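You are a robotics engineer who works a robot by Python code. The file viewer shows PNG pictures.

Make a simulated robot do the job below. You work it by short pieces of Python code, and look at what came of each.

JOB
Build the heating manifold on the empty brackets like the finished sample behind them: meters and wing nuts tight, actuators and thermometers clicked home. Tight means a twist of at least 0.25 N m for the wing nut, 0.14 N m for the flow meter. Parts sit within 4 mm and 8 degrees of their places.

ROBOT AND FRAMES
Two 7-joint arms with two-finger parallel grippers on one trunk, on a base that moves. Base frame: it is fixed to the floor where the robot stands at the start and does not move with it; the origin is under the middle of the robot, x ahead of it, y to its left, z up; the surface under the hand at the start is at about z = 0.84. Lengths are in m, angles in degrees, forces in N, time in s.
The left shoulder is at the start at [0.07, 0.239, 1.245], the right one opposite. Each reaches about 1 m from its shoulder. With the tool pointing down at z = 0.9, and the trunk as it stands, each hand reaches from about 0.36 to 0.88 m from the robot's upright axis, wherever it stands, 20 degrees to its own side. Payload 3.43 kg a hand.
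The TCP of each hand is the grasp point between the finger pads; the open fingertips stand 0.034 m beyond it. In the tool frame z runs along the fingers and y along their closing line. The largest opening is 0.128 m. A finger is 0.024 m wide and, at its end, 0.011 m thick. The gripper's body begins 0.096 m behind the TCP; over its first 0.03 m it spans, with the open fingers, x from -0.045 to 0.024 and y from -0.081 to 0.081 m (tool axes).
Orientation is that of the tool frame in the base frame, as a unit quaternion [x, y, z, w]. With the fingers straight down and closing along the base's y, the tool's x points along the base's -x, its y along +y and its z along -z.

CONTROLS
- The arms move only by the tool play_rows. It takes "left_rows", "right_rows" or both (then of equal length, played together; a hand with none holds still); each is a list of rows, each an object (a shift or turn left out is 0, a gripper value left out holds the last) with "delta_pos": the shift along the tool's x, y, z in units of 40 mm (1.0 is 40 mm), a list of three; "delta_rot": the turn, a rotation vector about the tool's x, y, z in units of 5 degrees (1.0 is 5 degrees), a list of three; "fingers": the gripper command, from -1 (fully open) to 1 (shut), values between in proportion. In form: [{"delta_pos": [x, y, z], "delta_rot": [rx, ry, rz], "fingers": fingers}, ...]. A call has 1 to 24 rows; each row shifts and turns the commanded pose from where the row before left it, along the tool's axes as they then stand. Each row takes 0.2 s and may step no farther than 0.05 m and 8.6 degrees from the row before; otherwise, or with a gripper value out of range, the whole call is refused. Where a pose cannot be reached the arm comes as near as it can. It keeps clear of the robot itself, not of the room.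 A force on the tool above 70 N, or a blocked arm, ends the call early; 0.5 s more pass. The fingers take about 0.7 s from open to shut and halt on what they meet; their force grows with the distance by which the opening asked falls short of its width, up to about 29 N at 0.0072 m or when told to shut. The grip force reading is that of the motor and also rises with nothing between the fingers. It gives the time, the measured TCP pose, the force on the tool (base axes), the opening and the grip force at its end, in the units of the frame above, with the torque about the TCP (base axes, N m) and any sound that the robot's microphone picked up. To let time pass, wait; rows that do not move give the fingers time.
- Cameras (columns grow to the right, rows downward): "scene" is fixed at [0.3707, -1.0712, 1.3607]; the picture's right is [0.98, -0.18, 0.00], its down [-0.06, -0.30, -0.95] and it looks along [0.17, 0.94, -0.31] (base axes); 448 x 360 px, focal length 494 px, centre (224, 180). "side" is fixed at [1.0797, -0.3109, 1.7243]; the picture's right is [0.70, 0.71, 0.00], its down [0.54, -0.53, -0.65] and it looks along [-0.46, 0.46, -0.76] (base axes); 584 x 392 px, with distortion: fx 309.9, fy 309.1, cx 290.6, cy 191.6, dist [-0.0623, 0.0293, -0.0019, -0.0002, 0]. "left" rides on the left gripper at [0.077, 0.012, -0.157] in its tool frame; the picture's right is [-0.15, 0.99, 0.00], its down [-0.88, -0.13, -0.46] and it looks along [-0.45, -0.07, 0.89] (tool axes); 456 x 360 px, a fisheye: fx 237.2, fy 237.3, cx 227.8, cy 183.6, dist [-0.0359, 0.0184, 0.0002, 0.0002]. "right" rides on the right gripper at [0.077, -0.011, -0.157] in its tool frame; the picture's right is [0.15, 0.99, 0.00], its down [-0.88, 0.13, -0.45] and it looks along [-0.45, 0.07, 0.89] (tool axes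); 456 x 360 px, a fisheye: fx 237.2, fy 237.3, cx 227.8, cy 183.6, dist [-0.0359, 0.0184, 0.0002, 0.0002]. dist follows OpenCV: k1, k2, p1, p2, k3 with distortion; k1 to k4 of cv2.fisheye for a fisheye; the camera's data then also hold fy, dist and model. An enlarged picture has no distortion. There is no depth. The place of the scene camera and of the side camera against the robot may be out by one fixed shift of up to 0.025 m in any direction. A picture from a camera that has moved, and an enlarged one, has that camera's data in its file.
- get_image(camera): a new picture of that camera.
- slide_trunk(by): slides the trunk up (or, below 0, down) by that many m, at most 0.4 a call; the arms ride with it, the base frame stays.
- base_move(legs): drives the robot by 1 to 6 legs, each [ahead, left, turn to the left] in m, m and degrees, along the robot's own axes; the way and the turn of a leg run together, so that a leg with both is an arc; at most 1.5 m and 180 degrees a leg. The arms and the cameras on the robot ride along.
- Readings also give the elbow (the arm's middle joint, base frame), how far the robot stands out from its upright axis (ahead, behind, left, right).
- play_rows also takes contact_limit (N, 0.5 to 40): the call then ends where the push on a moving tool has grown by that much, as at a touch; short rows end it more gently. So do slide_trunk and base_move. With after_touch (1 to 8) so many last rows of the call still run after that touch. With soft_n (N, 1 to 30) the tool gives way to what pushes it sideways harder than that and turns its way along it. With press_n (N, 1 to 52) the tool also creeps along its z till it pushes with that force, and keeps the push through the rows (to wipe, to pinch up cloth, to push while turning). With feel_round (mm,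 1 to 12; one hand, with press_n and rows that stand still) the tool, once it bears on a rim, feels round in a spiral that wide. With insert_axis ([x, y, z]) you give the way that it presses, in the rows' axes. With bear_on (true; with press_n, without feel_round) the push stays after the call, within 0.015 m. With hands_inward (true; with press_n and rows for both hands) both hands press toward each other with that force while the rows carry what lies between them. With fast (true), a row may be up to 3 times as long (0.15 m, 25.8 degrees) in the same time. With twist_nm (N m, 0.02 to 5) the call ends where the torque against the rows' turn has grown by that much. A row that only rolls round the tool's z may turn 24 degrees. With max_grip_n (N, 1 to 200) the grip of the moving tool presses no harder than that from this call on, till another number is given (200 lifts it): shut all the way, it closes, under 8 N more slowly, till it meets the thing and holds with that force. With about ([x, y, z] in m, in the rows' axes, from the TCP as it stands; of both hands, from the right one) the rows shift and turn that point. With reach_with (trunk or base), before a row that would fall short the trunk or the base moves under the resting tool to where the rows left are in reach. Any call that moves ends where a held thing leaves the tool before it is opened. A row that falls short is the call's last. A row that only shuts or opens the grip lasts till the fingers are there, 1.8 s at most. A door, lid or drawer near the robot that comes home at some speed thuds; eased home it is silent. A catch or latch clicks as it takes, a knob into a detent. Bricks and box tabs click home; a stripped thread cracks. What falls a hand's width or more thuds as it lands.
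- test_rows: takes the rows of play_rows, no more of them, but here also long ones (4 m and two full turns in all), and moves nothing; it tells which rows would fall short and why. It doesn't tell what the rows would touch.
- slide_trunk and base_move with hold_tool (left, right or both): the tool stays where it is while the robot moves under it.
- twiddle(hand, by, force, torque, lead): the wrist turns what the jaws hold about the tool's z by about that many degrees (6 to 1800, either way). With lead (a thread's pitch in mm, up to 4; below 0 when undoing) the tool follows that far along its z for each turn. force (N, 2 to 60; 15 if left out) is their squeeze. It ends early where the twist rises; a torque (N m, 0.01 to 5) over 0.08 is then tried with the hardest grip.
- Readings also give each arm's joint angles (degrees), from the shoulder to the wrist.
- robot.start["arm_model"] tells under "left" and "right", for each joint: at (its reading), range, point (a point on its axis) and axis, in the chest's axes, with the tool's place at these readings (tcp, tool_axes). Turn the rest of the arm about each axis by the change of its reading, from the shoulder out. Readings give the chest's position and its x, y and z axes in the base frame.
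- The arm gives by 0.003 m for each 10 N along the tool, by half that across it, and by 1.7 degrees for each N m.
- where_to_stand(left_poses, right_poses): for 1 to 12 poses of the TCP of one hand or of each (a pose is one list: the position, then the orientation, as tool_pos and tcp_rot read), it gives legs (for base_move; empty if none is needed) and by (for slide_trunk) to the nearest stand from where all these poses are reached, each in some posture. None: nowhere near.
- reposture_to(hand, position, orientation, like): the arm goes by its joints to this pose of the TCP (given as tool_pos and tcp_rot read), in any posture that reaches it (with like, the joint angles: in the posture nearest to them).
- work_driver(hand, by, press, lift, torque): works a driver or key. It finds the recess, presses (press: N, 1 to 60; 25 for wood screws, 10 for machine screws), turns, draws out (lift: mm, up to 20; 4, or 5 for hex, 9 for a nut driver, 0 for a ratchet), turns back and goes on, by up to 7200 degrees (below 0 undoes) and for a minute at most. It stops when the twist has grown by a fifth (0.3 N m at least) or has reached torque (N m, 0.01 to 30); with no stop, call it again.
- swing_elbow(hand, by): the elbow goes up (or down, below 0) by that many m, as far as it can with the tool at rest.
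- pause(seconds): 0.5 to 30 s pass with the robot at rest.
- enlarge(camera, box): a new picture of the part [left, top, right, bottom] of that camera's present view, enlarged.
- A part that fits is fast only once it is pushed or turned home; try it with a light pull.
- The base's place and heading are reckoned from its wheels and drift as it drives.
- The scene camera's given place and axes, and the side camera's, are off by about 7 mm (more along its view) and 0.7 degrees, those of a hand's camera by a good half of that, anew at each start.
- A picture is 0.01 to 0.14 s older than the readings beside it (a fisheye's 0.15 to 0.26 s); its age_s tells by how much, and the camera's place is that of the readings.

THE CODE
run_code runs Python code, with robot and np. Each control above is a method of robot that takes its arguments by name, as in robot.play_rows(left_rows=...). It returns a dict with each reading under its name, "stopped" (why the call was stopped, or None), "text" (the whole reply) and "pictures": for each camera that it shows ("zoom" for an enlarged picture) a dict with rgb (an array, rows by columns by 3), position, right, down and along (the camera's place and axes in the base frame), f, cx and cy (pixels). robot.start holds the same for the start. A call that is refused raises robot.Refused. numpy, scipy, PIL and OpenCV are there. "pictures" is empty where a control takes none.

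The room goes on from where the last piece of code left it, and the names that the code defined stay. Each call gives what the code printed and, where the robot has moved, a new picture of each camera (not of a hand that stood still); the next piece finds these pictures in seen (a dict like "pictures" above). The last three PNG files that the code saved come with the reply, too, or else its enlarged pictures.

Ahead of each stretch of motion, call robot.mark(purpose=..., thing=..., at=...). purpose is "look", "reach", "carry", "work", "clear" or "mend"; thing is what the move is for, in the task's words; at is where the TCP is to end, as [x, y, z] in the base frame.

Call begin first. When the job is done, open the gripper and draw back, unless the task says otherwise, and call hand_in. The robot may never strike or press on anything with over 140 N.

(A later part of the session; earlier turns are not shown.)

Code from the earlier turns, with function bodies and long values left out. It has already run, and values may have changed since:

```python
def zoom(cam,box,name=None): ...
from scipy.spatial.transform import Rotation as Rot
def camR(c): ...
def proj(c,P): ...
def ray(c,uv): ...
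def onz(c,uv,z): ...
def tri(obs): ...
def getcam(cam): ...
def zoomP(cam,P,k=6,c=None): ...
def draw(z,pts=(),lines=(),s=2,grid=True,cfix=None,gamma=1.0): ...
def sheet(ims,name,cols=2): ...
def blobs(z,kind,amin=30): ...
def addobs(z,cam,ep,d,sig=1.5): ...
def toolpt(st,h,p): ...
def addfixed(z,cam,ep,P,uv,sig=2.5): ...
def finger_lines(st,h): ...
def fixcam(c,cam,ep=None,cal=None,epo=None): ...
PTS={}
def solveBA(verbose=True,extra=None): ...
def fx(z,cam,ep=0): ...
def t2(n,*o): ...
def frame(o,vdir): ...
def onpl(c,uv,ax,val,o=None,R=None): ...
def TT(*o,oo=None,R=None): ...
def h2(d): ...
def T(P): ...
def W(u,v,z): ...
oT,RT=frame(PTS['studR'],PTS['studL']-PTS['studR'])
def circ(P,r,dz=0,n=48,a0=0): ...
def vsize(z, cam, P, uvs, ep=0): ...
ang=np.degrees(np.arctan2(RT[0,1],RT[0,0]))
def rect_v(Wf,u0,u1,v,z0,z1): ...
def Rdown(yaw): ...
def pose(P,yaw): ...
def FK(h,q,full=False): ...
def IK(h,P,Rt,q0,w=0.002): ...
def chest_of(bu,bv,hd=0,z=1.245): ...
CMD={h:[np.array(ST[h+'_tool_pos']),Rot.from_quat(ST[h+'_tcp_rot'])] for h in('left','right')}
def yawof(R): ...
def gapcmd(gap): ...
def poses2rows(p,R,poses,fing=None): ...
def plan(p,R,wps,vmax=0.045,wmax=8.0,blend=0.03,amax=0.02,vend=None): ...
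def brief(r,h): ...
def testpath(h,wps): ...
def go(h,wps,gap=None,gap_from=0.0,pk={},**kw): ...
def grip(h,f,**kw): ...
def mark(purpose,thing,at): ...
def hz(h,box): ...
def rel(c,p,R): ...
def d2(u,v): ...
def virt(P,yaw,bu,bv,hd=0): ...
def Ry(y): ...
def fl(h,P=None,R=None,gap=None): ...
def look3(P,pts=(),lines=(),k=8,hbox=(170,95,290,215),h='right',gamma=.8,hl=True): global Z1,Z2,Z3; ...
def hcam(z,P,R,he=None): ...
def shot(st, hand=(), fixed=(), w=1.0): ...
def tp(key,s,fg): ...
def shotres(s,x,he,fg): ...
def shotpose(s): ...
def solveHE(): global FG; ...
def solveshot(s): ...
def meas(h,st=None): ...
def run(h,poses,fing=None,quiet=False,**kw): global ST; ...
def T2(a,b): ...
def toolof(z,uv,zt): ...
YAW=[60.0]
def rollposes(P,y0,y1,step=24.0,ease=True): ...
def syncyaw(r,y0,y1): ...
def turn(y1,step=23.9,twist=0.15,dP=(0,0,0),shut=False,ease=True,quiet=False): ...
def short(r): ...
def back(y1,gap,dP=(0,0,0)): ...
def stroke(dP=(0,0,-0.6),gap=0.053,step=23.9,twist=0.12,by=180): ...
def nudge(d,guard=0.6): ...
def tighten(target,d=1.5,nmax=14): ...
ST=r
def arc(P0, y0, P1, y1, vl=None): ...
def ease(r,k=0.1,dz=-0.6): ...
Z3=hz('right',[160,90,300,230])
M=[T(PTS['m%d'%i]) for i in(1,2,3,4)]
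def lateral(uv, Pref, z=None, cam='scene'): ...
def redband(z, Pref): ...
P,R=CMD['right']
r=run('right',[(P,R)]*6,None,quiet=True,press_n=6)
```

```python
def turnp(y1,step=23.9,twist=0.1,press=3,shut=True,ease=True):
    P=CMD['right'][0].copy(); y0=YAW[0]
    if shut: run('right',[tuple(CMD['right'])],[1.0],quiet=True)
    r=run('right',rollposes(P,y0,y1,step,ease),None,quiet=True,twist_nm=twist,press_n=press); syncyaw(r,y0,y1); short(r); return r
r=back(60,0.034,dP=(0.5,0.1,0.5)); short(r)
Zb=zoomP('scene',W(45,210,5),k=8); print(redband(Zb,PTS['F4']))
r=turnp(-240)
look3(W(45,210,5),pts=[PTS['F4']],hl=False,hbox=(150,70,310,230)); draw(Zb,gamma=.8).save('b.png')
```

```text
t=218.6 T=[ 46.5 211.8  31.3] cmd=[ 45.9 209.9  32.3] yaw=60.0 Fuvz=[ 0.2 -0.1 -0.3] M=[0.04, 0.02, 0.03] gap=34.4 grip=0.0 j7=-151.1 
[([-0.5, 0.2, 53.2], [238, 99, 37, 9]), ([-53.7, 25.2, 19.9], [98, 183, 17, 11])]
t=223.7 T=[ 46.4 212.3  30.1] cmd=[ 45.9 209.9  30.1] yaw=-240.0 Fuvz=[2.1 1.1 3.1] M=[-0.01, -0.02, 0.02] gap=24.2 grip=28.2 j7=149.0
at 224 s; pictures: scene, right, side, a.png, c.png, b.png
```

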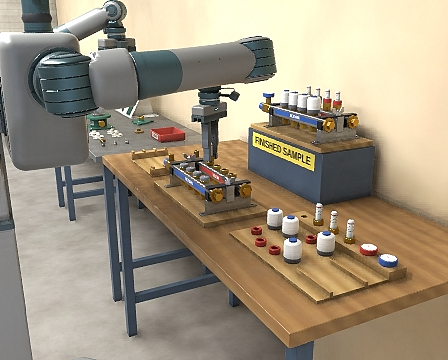

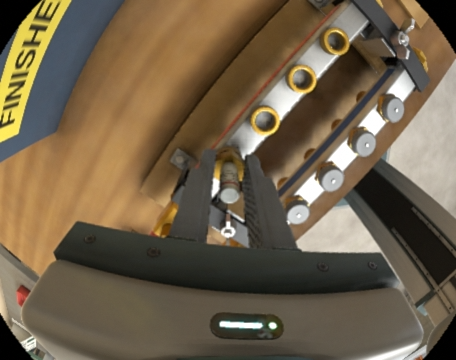

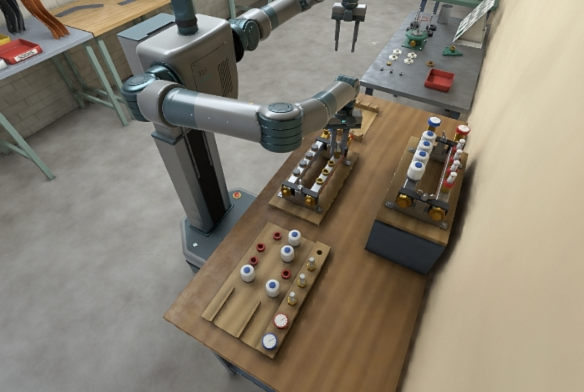

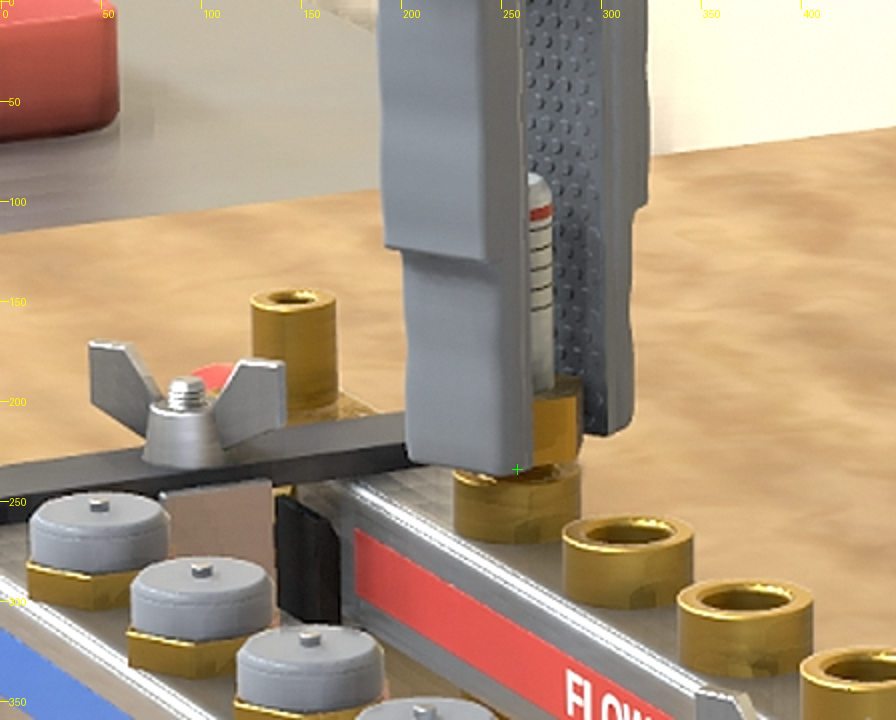

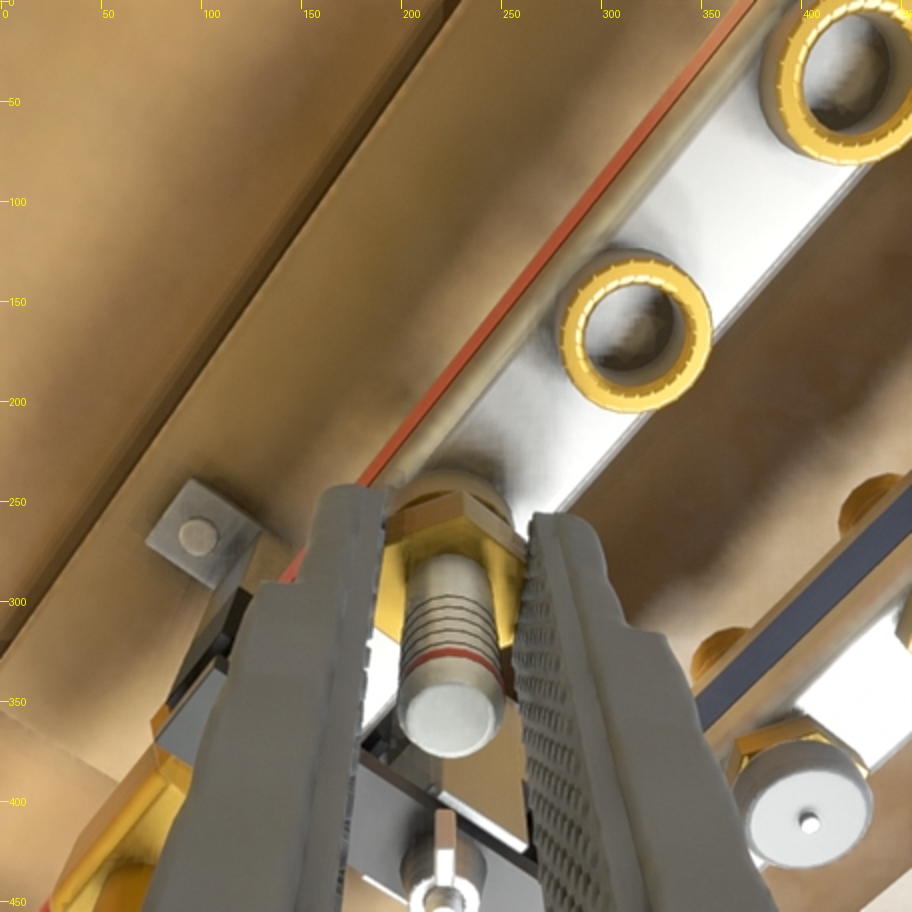

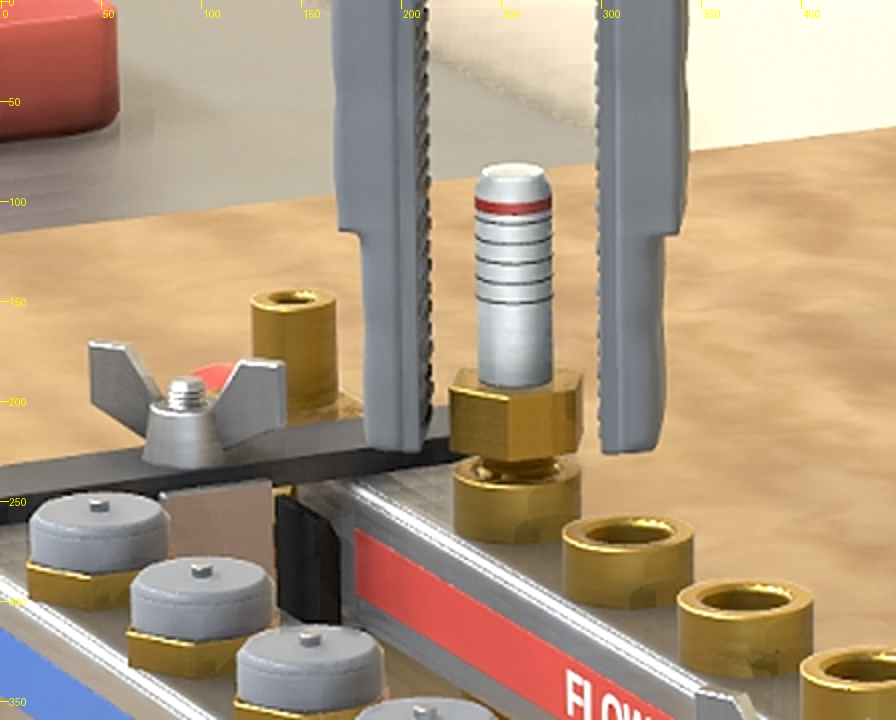

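```python
r=back(60,0.034,dP=(0.2,0.1,1.8))
Zb=zoomP('scene',W(45,210,5),k=8); print(redband(Zb,PTS['F4'])[0])
r=turnp(-240)
r=back(60,0.034,dP=(0,0,0.8))
Zc=zoomP('scene',W(45,210,5),k=8); print(redband(Zc,PTS['F4'])[0])
draw(Zb,gamma=.8).save('a.png');draw(Zc,gamma=.8).save('b.png')
```

```text
([-0.3, 0.1, 51.8], [238, 103, 37, 8])
t=232.7 T=[ 46.6 210.9  27.9] cmd=[ 46.1 210.   27.9] yaw=-240.0 Fuvz=[1.3 0.9 3.7] M=[0.02, 0.03, 0.0] gap=24.2 grip=28.6 j7=149.0 
([-0.3, 0.1, 50.3], [238, 107, 37, 7])
at 237 s; pictures: scene, right, side, a.png, b.png
```

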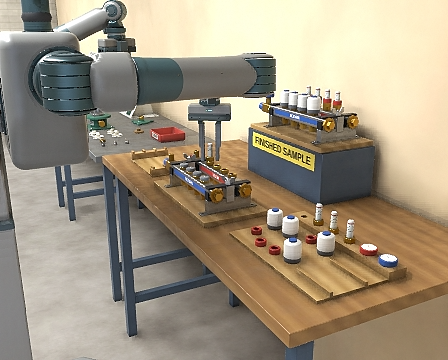

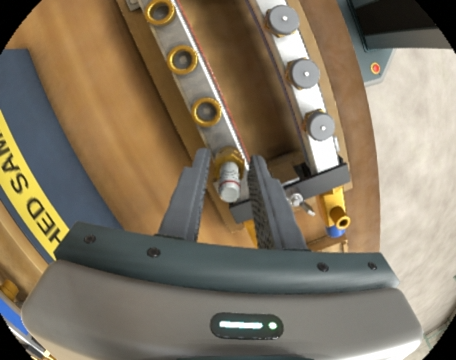

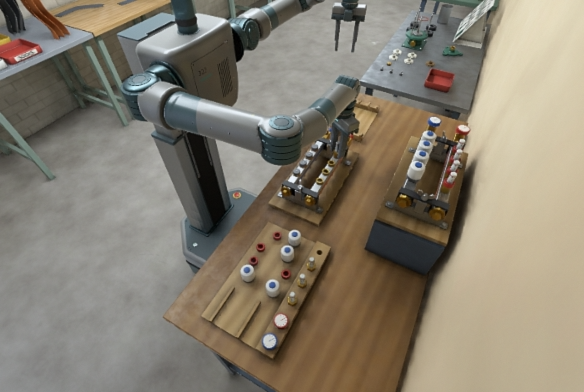

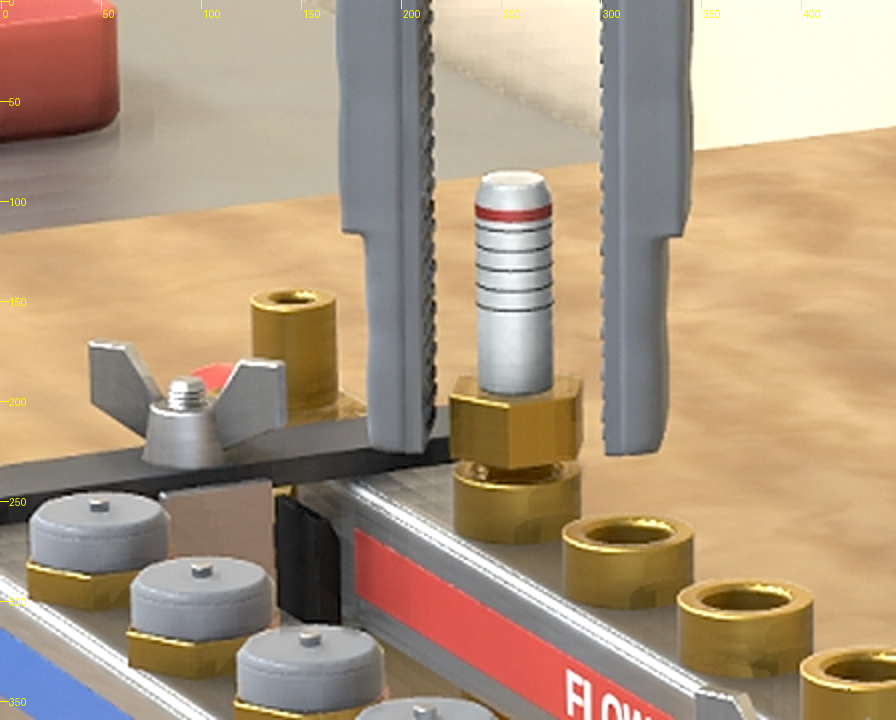

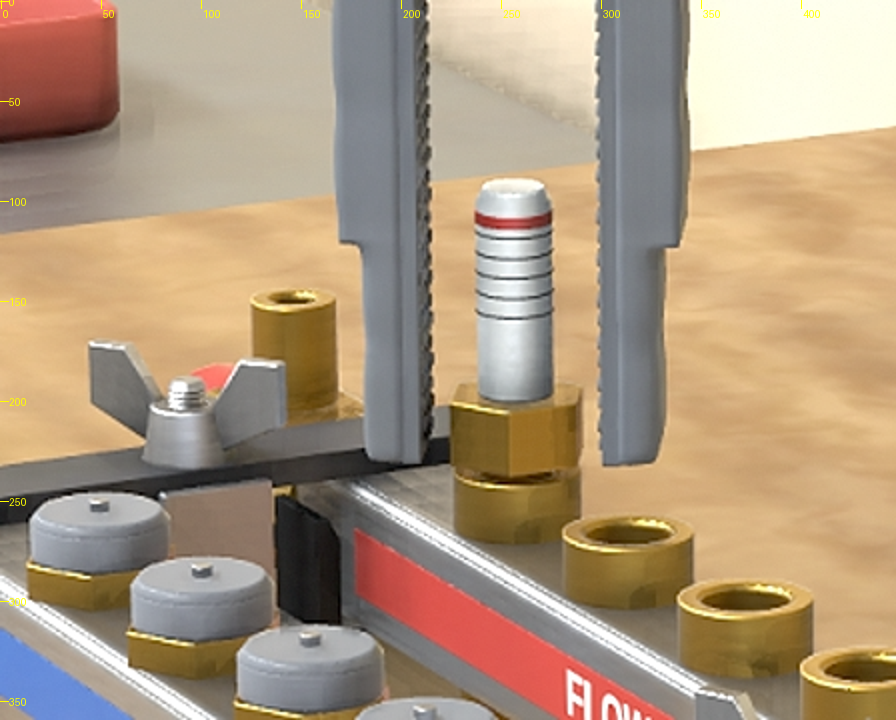

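```python
r=turnp(-240,step=18,twist=0.09)
if not r['stopped']:
    r=back(60,0.034,dP=(0,0,1.0))
    Zc=zoomP('scene',W(45,210,5),k=8); print(redband(Zc,PTS['F4'])[0]); draw(Zc,gamma=.8).save('b.png')
    r=turnp(-120,step=8.3,twist=0.09)
```

```text
t=241.7 T=[ 46.3 211.8  27.2] cmd=[ 46.1 210.   27.2] yaw=-240.0 Fuvz=[2.2 1.8 2.5] M=[0.05, 0.01, 0.01] gap=24.0 grip=28.4 j7=148.9 
([-0.5, 0.2, 48.7], [238, 111, 37, 7])
t=251.3 T=[ 45.5 213.5  25.9] cmd=[ 46.1 210.   25.9] yaw=-103.6 Fuvz=[0.2 2.5 0.6] M=[0.04, -0.03, -0.1] gap=24.1 grip=28.9 j7=12.5 ['stopped in row 23 (right hand): the torque grew by the amount asked; the commanded pose is now the measured one']
at 251 s; pictures: scene, right, side, b.png
```

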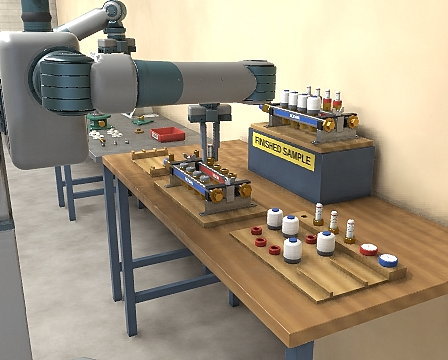

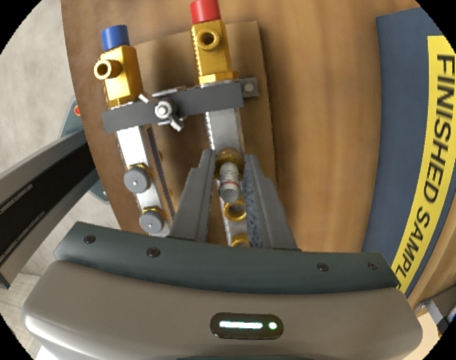

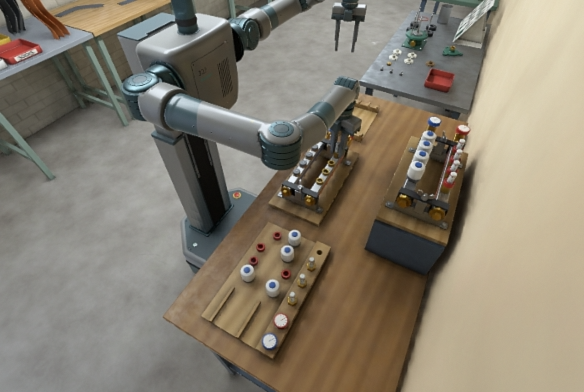

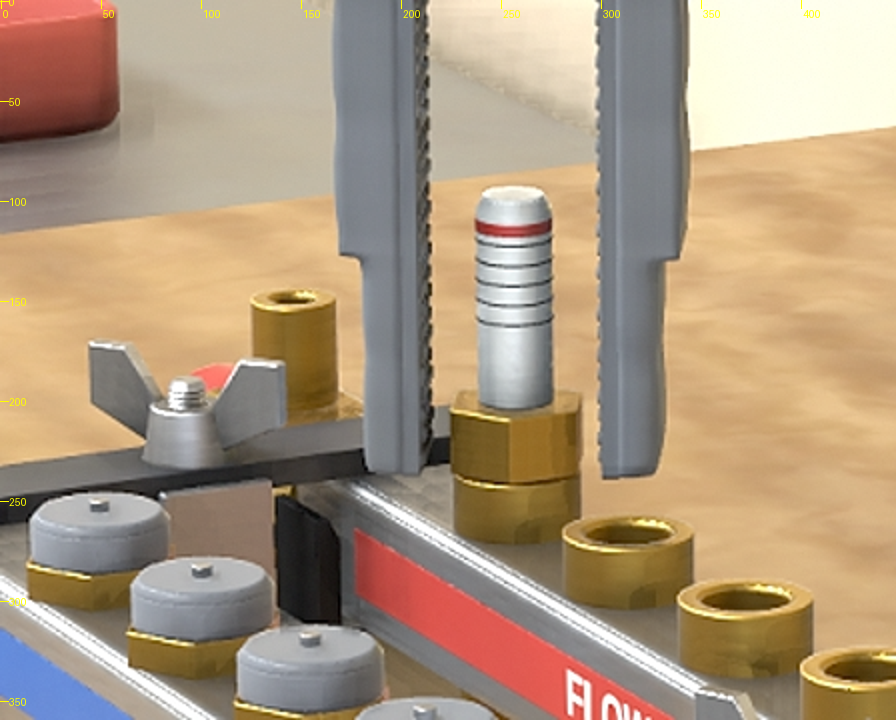

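```python
def sync(h='right'):
    p,R=meas(h); CMD[h]=[p,R]; ym=yawof(R)-ang; YAW[0]=ym+360*round((YAW[0]-ym)/360)
hist=tighten(0.215,d=6,nmax=5)
look3(W(45,210,5),pts=[PTS['F4']],hl=False,hbox=(150,70,310,230)); print(redband(Z1,PTS['F4'])[0])
```

```text
t=252.2 T=[ 45.5 213.5  25.8] cmd=[ 46.1 210.   25.9] yaw=-109.6 Fuvz=[-1.2  2.3  0.3] M=[0.06, -0.06, 0.17] gap=24.1 grip=29.3 j7=17.9 
t=253.1 T=[ 45.6 213.4  25.8] cmd=[ 46.1 210.   25.9] yaw=-115.6 Fuvz=[-2.4  0.5  0.1] M=[0.02, -0.02, 0.24] gap=24.1 grip=28.7 j7=23.6 
([-0.1, 0.0, 47.8], [238, 112, 38, 9])
at 253 s; pictures: scene, right, side, a.png, b.png, c.png
```

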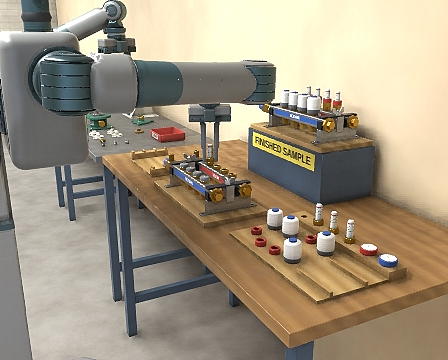

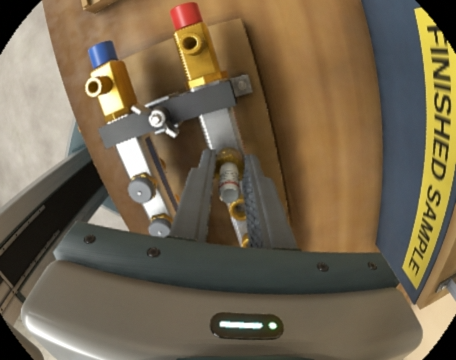

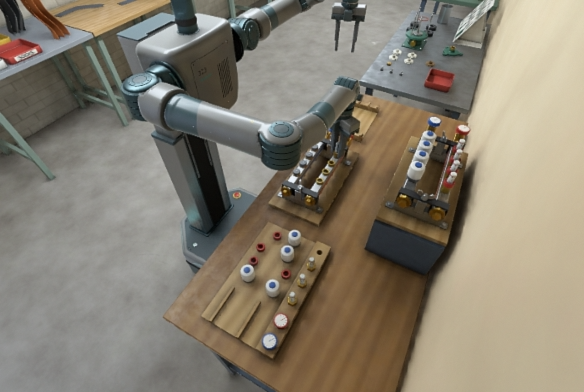

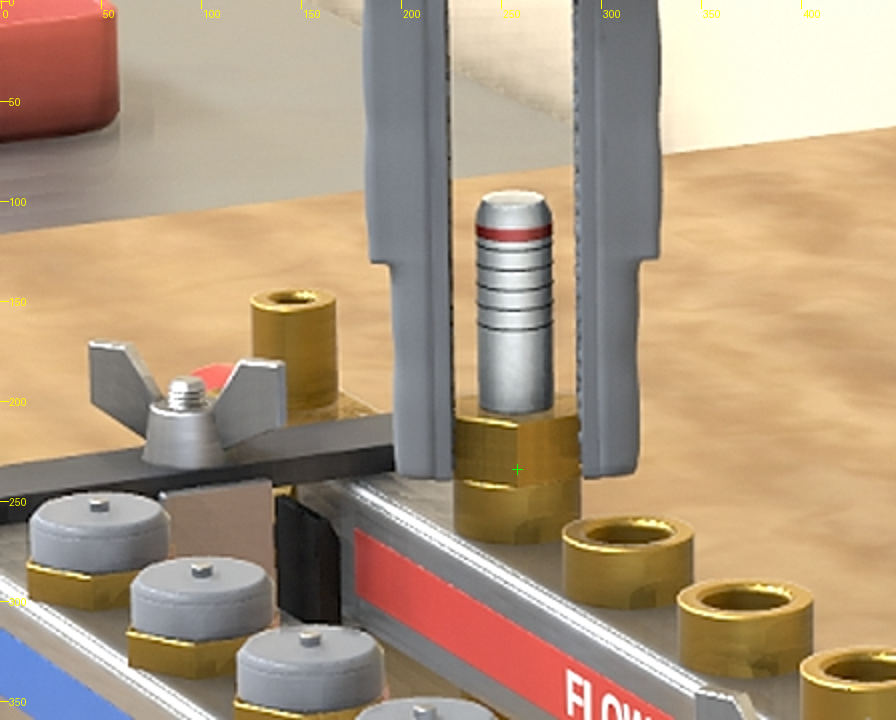

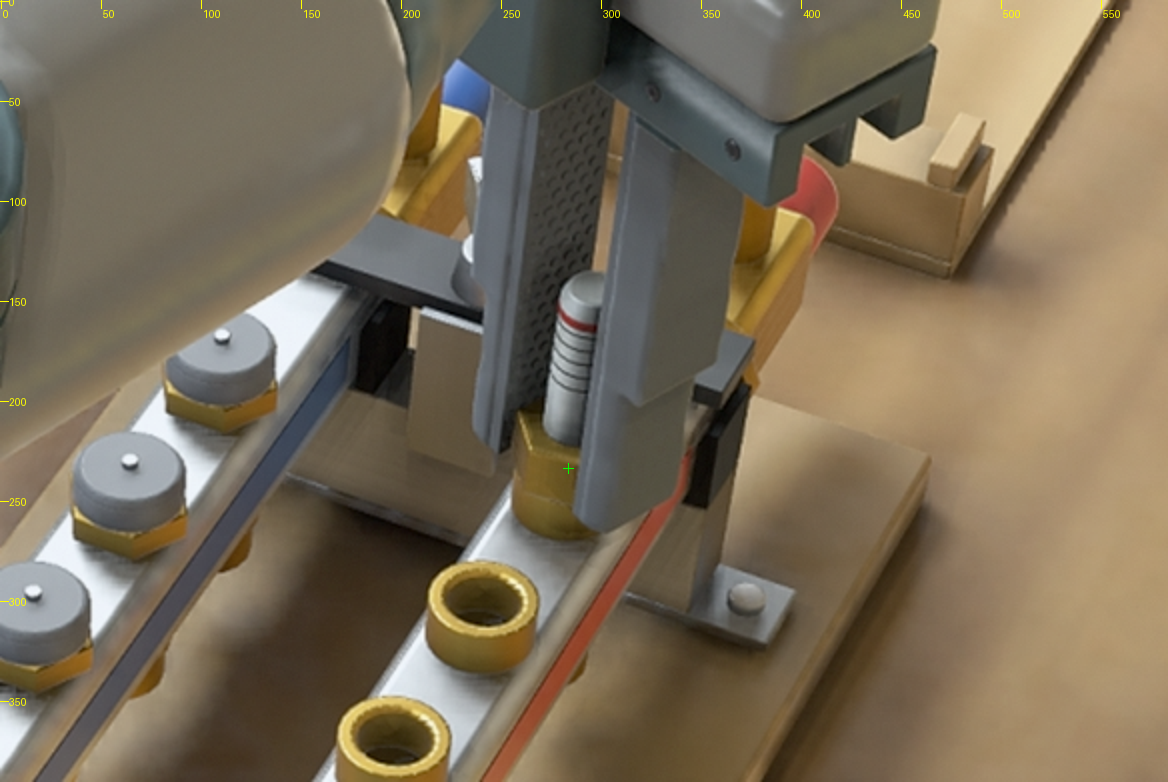

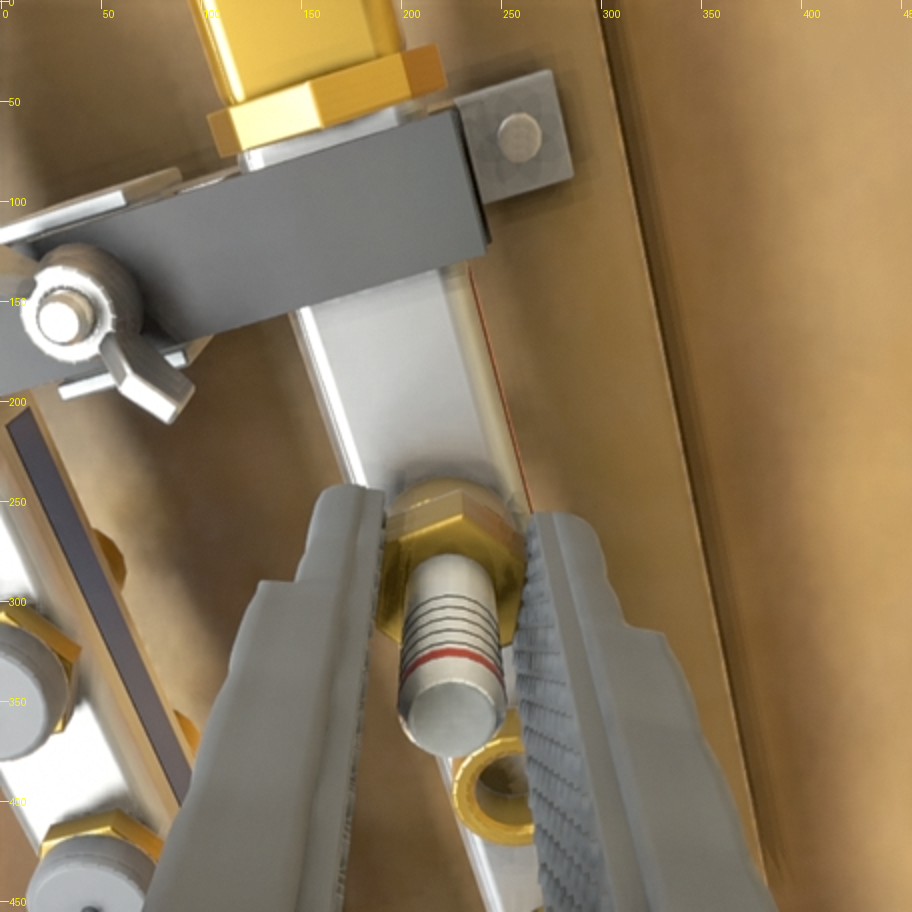

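```python
DR=RT.T@np.array([0.9,2.6,1.2])/1000
def leave_and_hover(thing_from,thing,tgt,yaw,zhover,zup,gap_open,gap,zover=None,via=None):
    P0=T(CMD['right'][0])
    mark('clear',thing_from,W(P0[0],P0[1],zup))
    r=grip('right',gapcmd(gap_open),quiet=True); pz=CMD['right'][0].copy(); sync(); P0=T(CMD['right'][0]); y=YAW[0]
    mark('reach',thing,W(tgt[0],tgt[1],zhover-10))
    wps=[(W(P0[0],P0[1],zup),Ry(y),0.04)]+(via or [])+[(W(tgt[0],tgt[1],zover if zover is not None else zup-30),Ry(yaw)),(W(tgt[0],tgt[1],zhover),Ry(yaw),0.035)]
    r=go('right',wps,gap=None if abs(gap-gap_open)<1e-4 else gap,gap_from=0.4,pk=dict(blend=0.025,amax=0.02,wmax=8.4,vmax=0.048)); YAW[0]=yaw
    return r
m=M[1]
r=leave_and_hover('flow meter','flow meter',m,-60,-36,112,0.037,0.037,zover=50)
look3(W(m[0],m[1],-60),pts=[PTS['m2']],lines=fl('right'),hl=False,hbox=(160,90,300,230))
```

```text
t=257.7 right T=[ 150.  -214.4  -38.6] yaw=-59.6 tilt=[-0.09  0.4 ] F=[0.0, 0.0, 0.6] M=[0.01, 0.0, -0.01] gap=37.3 grip=0.1 q=[79.8, 46.0, -89.7, 91.4, -97.2, 82.7, -74.5]
    ["right joints allow a turn about the tool's z of: [250.0, -90.0]"]
    err vs cmd [ 0.5 -0.1 -2.6] [0.4  0.09 0.39] rows 16
at 258 s; pictures: scene, right, side, a.png, b.png, c.png
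```

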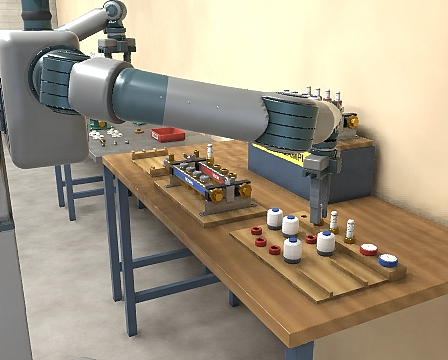

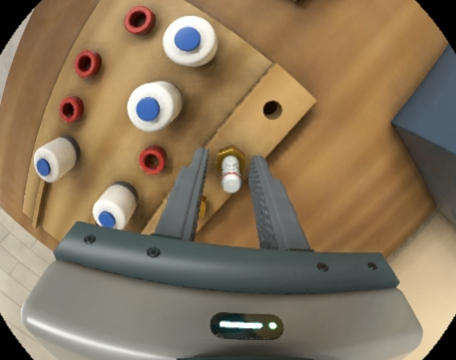

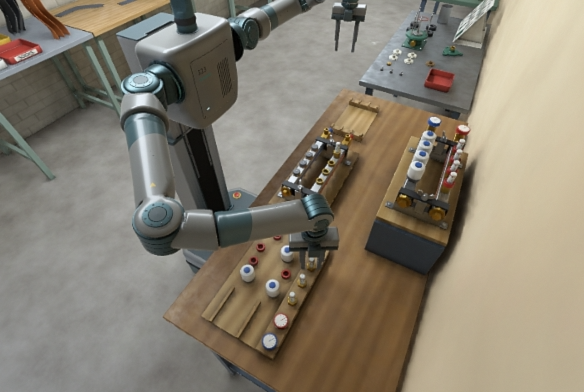

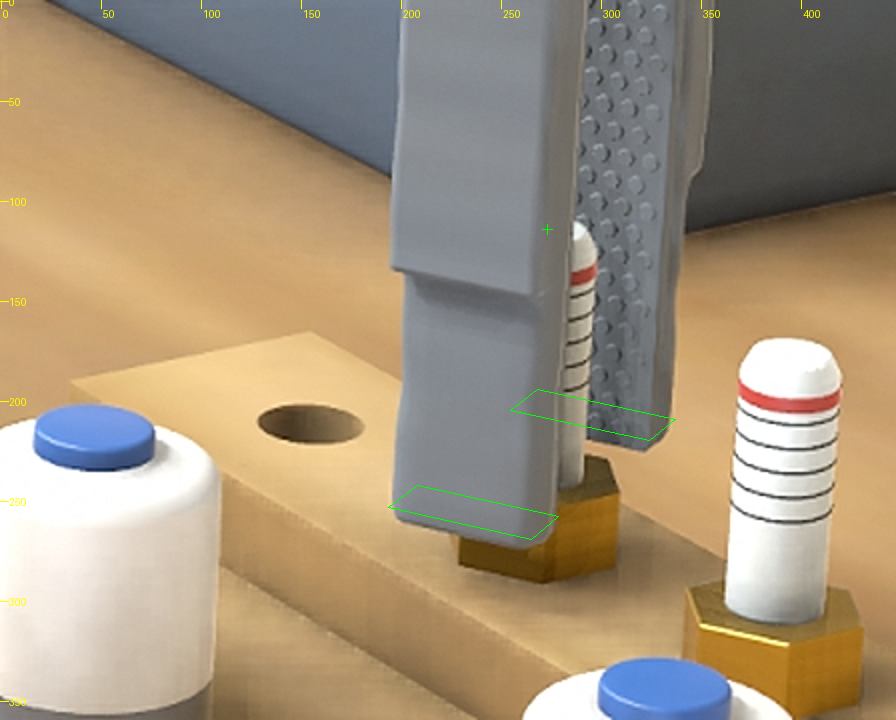

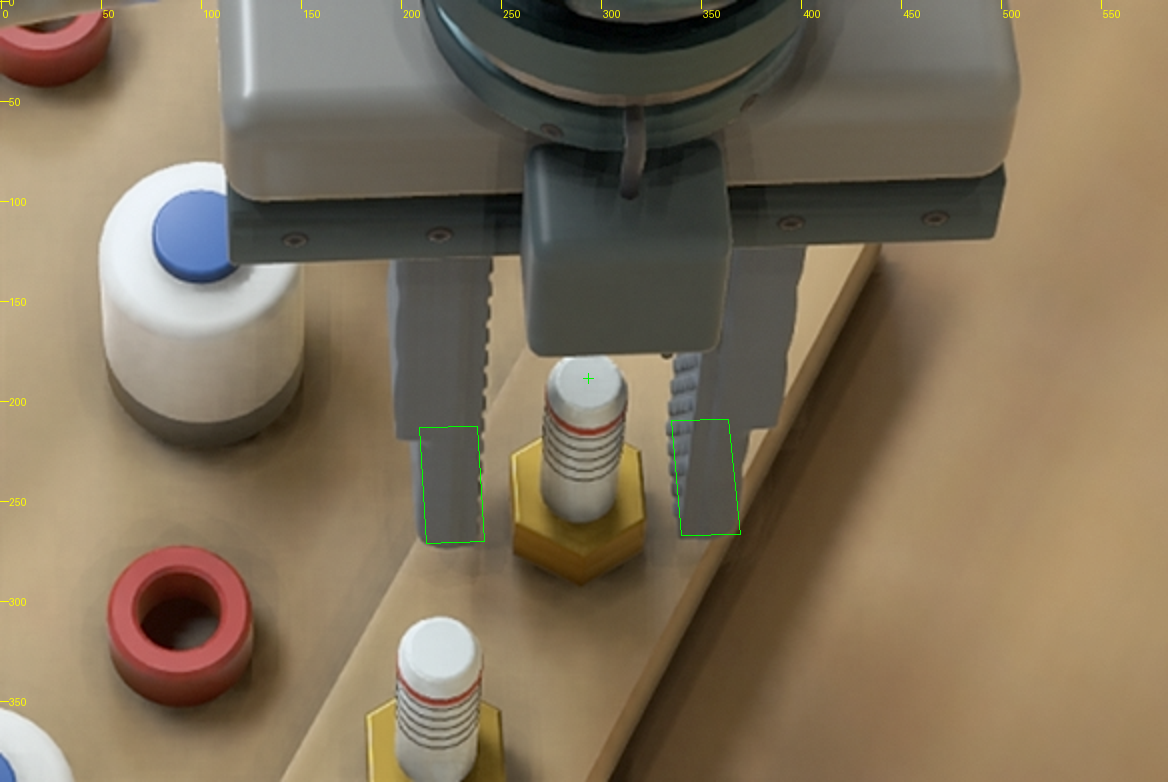

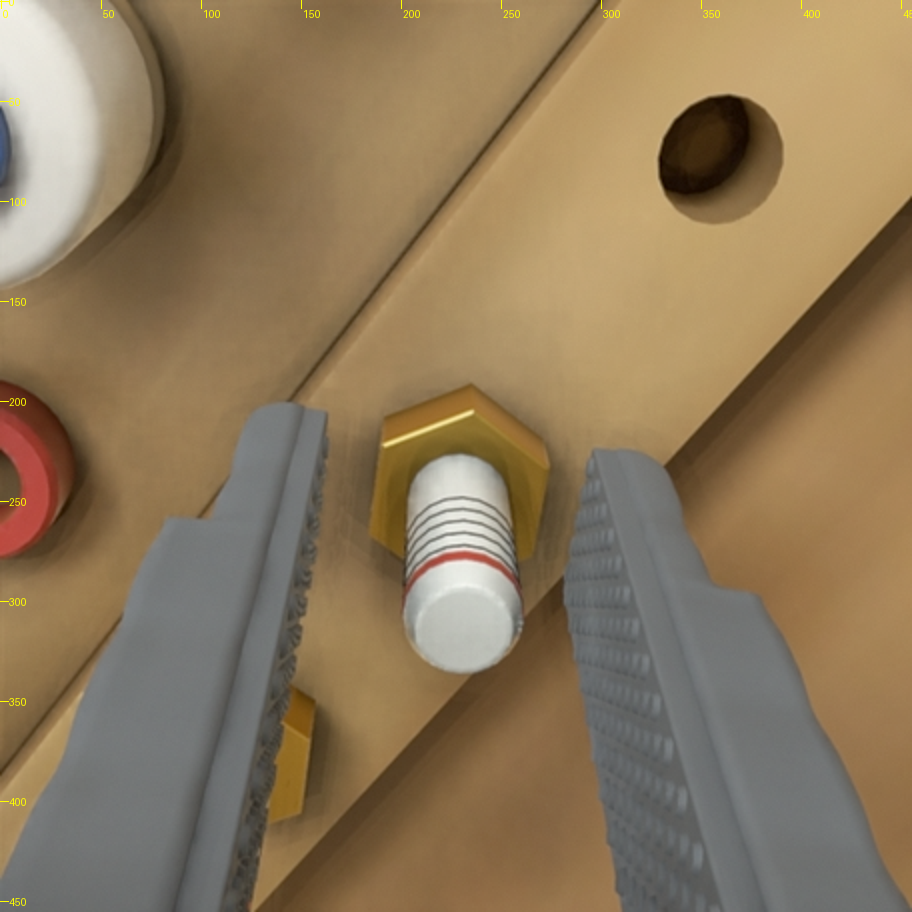

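```python
def blendrot(g=0.6):
    R=CMD['right'][1]; Rm=meas('right')[1]; CMD['right'][1]=Rot.from_rotvec(g*(Rm*R.inv()).as_rotvec())*R
def pick_meter(uv_top,uv_hex,zt,vs):
    a=toolof(Z3,d2(*uv_top),zt+30); b=toolof(Z3,d2(*uv_hex),zt+72)-[14.1,0,0]; o=(a+b)/2; print('top',a,'hex',b)
    blendrot(); P,R=CMD['right']; m=T(PTS[name])
    P=W(m[0],m[1],zt)-R.apply([o[0]/1000,o[1]/1000,0]); CMD['right'][0]=P
    poses=plan(P,R,[(W(m[0],m[1],-46.5),Ry(-59.5))],amax=0.008)
    r=run('right',poses+[poses[-1],poses[-1]],[None]*(len(poses)+1)+[1.0])
    mark('carry','flow meter',W(45.2,vs,28))
    wps=[(W(m[0],m[1],-25),Ry(-59.5),0.02),(W(m[0],m[1],30),Ry(-52),0.04),(W(120,vs-170,72),Ry(15)),(W(45.2,vs,72),Ry(60)),(W(45.2,vs,48),Ry(60),0.02)]
    r=go('right',wps,pk=dict(blend=0.025,amax=0.02,wmax=8.4)); YAW[0]=60
    look3(W(45,vs,5),pts=[W(45.1,vs,-8.7)],lines=fl('right'),hl=False,hbox=(150,70,310,230))
name='m2'; pick_meter((463,627),(472,411),-38,159.7)
```

```text
top [ 1.7268  1.2785 -8.    ] hex [ 0.689   1.2217 34.    ]
t=259.0 right T=[ 150.2 -212.9  -45.4] yaw=-59.7 tilt=[-0.23 -0.28] F=[0.3, 0.3, -0.3] M=[0.0, 0.01, -0.03] gap=24.0 grip=28.8 q=[79.2, 45.4, -90.0, 90.7, -97.7, 82.6, -74.4]
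    ["right joints allow a turn about the tool's z of: [250.0, -90.0]"]
    err vs cmd [0.7 1.4 1.1] [-0.28  0.23 -0.21] rows 4
t=263.3 right T=[ 45.8 161.7  47.4] yaw=59.9 tilt=[-0.14  0.18] F=[-0.2, 0.0, -0.8] M=[0.02, 0.02, 0.0] gap=24.0 grip=28.8 q=[88.1, 8.3, -89.4, 97.1, -92.1, 90.2, -151.1]
    ["right joints allow a turn about the tool's z of: [320.0, -20.0]"]
    err vs cmd [ 0.6  2.  -0.6] [ 0.18  0.14 -0.13] rows 19
at 263 s; pictures: scene, right, side, a.png, b.png, c.png
```

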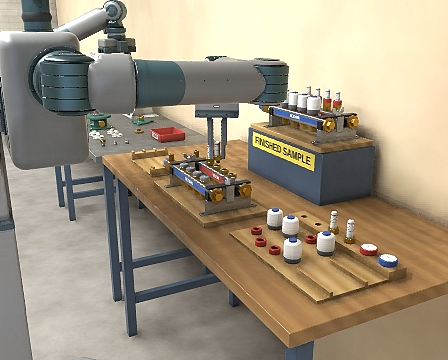

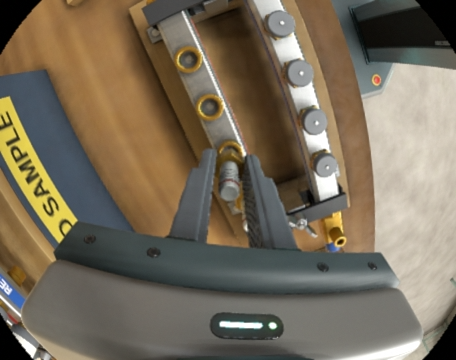

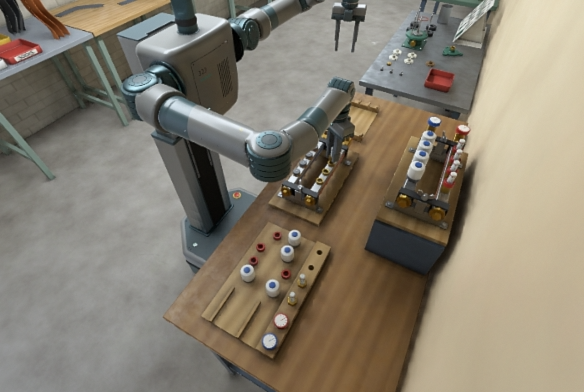

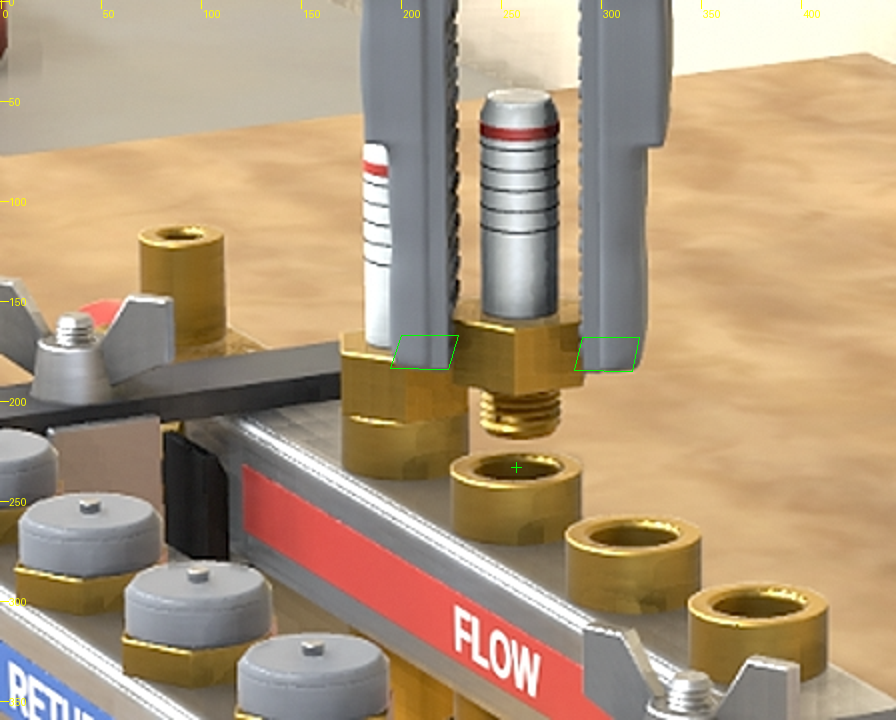

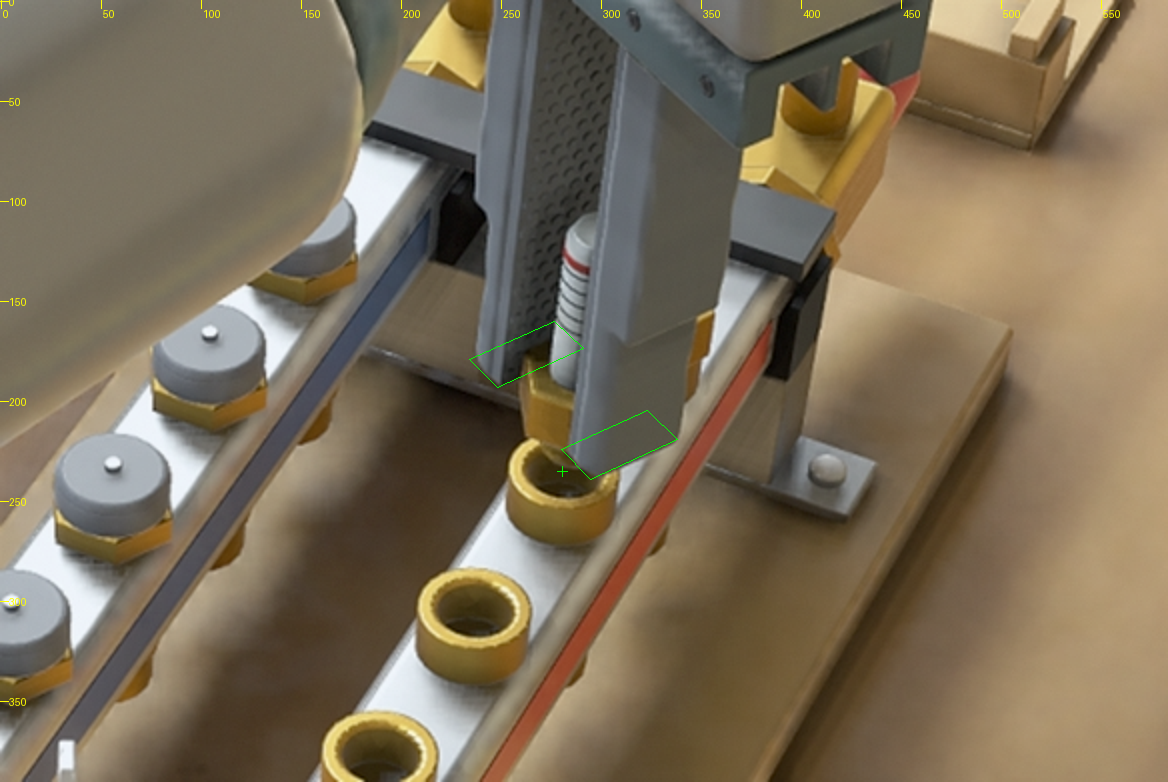

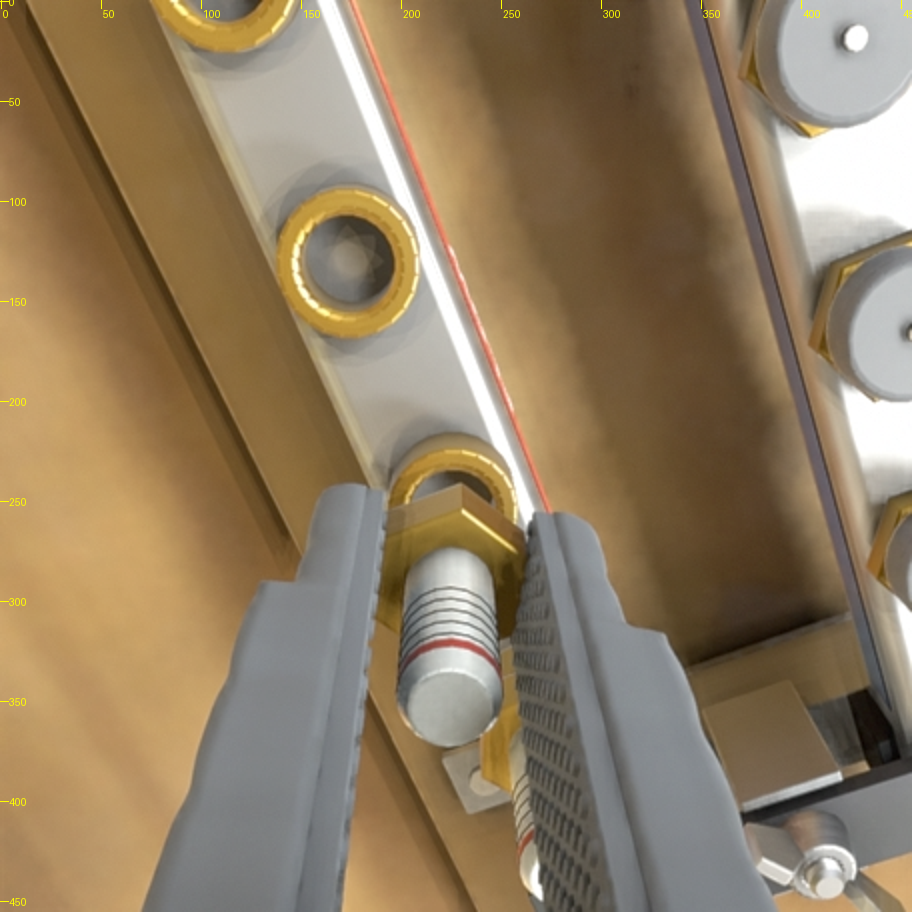

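```python
for i,v in enumerate((59.8,109.7,159.7,209.7)):
    PTS['F%d'%(i+1)]=W(45.1,v,-8.7); PTS['V%d'%(i+1)]=W(-44.4,v-0.7,-3.7)
s=shot(ST,hand=[(Z3,h2({'F2':(347,264),'V2':(856,38),'studL':(827,881),('f',1,-1):(387,491),('f',1,1):(535,514)}))],fixed=[(Z2,'side',h2({('f',1,1):(503,381)}))]); P,R=solveshot(s)
a=toolof(Z3,d2(448,706),-16.5); print('meter top in tool',a,'->',T(P+R.apply([a[0]/1000,a[1]/1000,.04])))
print('stem',lateral((520,426),PTS['F3']),redband(Z1,PTS['F3'])[0])
```

```text
true TCP [ 46.3 160.2  49.9] yaw 59.78 tilt(u,v) [-0.13  0.4 ] true-cmd [1.1 0.5 1.9] true-read [ 0.5 -1.5  2.4] max res 2.1
meter top in tool [ -0.2041  -0.3761 -16.5   ] -> [ 46.6572 160.4882   9.8615]
stem [ 0.7 -0.3  8.2] ([0.9, -0.5, 65.8], [240, 62, 39, 8])
at 263 s; pictures: none, as the robot has not moved
```

```python
def insert_meter(off,vs,zt):
    CMD['right'][0]=W(45.1+off[0],vs+off[1],zt)
    r=go('right',[(W(45.1,vs,zt-4),Ry(60)),(W(45.1,vs,38),Ry(60)),(W(45.1,vs,29),Ry(60),0.002)],pk=dict(vmax=0.005,blend=0.001,amax=0.01),contact_limit=5,quiet=True); short(r)
    Zb=zoomP('scene',W(45,vs,5),k=8); b=[x for x in redband(Zb,W(45.1,vs,-8.7)) if abs(x[0][0])<4]; print(b); return b[0][0][2],Zb
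def band(vs):
    Zb=zoomP('scene',W(45,vs,5),k=8); b=[x for x in redband(Zb,W(45.1,vs,-8.7)) if abs(x[0][0])<4]; return b[0][0][2] if b else None
def first_turn(vs):
    mark('work','flow meter',W(45.1,vs,28))
    P=CMD['right'][0].copy(); poses=[(P,Ry(60))]*3+rollposes(P,60,-240,23.9)
    r=run('right',poses,None,quiet=True,twist_nm=0.1,press_n=4); syncyaw(r,60,-240); short(r); return r
hb,Zb=insert_meter((1.25,0.75),159.7,48.5)
draw(Zb,gamma=.8).save('a.png')
if hb<55:
    r=first_turn(159.7)
    if not r['stopped']:
        r=back(60,0.034,dP=ease(r,0.08,1.3)); print(band(159.7))
        draw(zoomP('scene',W(45,160,5),k=8),gamma=.8).save('b.png')
```

```text
t=265.1 T=[ 45.5 160.2  35.2] cmd=[ 45.1 159.7  35.2] yaw=60.0 Fuvz=[-0.8  0.8  0. ] M=[0.01, 0.01, 0.02] gap=24.0 grip=29.5 j7=-151.0 ["stopped in row 6 (right hand): the force on the tool changed by as much as was asked; the commanded pose now lies on the row's line, as far along as the tool got"]
[([-0.1, 0.0, 52.9], [238, 95, 38, 9])]
t=270.1 T=[ 46.  160.5  32.6] cmd=[ 45.1 159.7  32.6] yaw=-240.0 Fuvz=[1.3 1.4 2.1] M=[0.01, -0.01, 0.01] gap=24.0 grip=29.2 j7=147.4 
51.4
at 274 s; pictures: scene, right, side, a.png, b.png
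```

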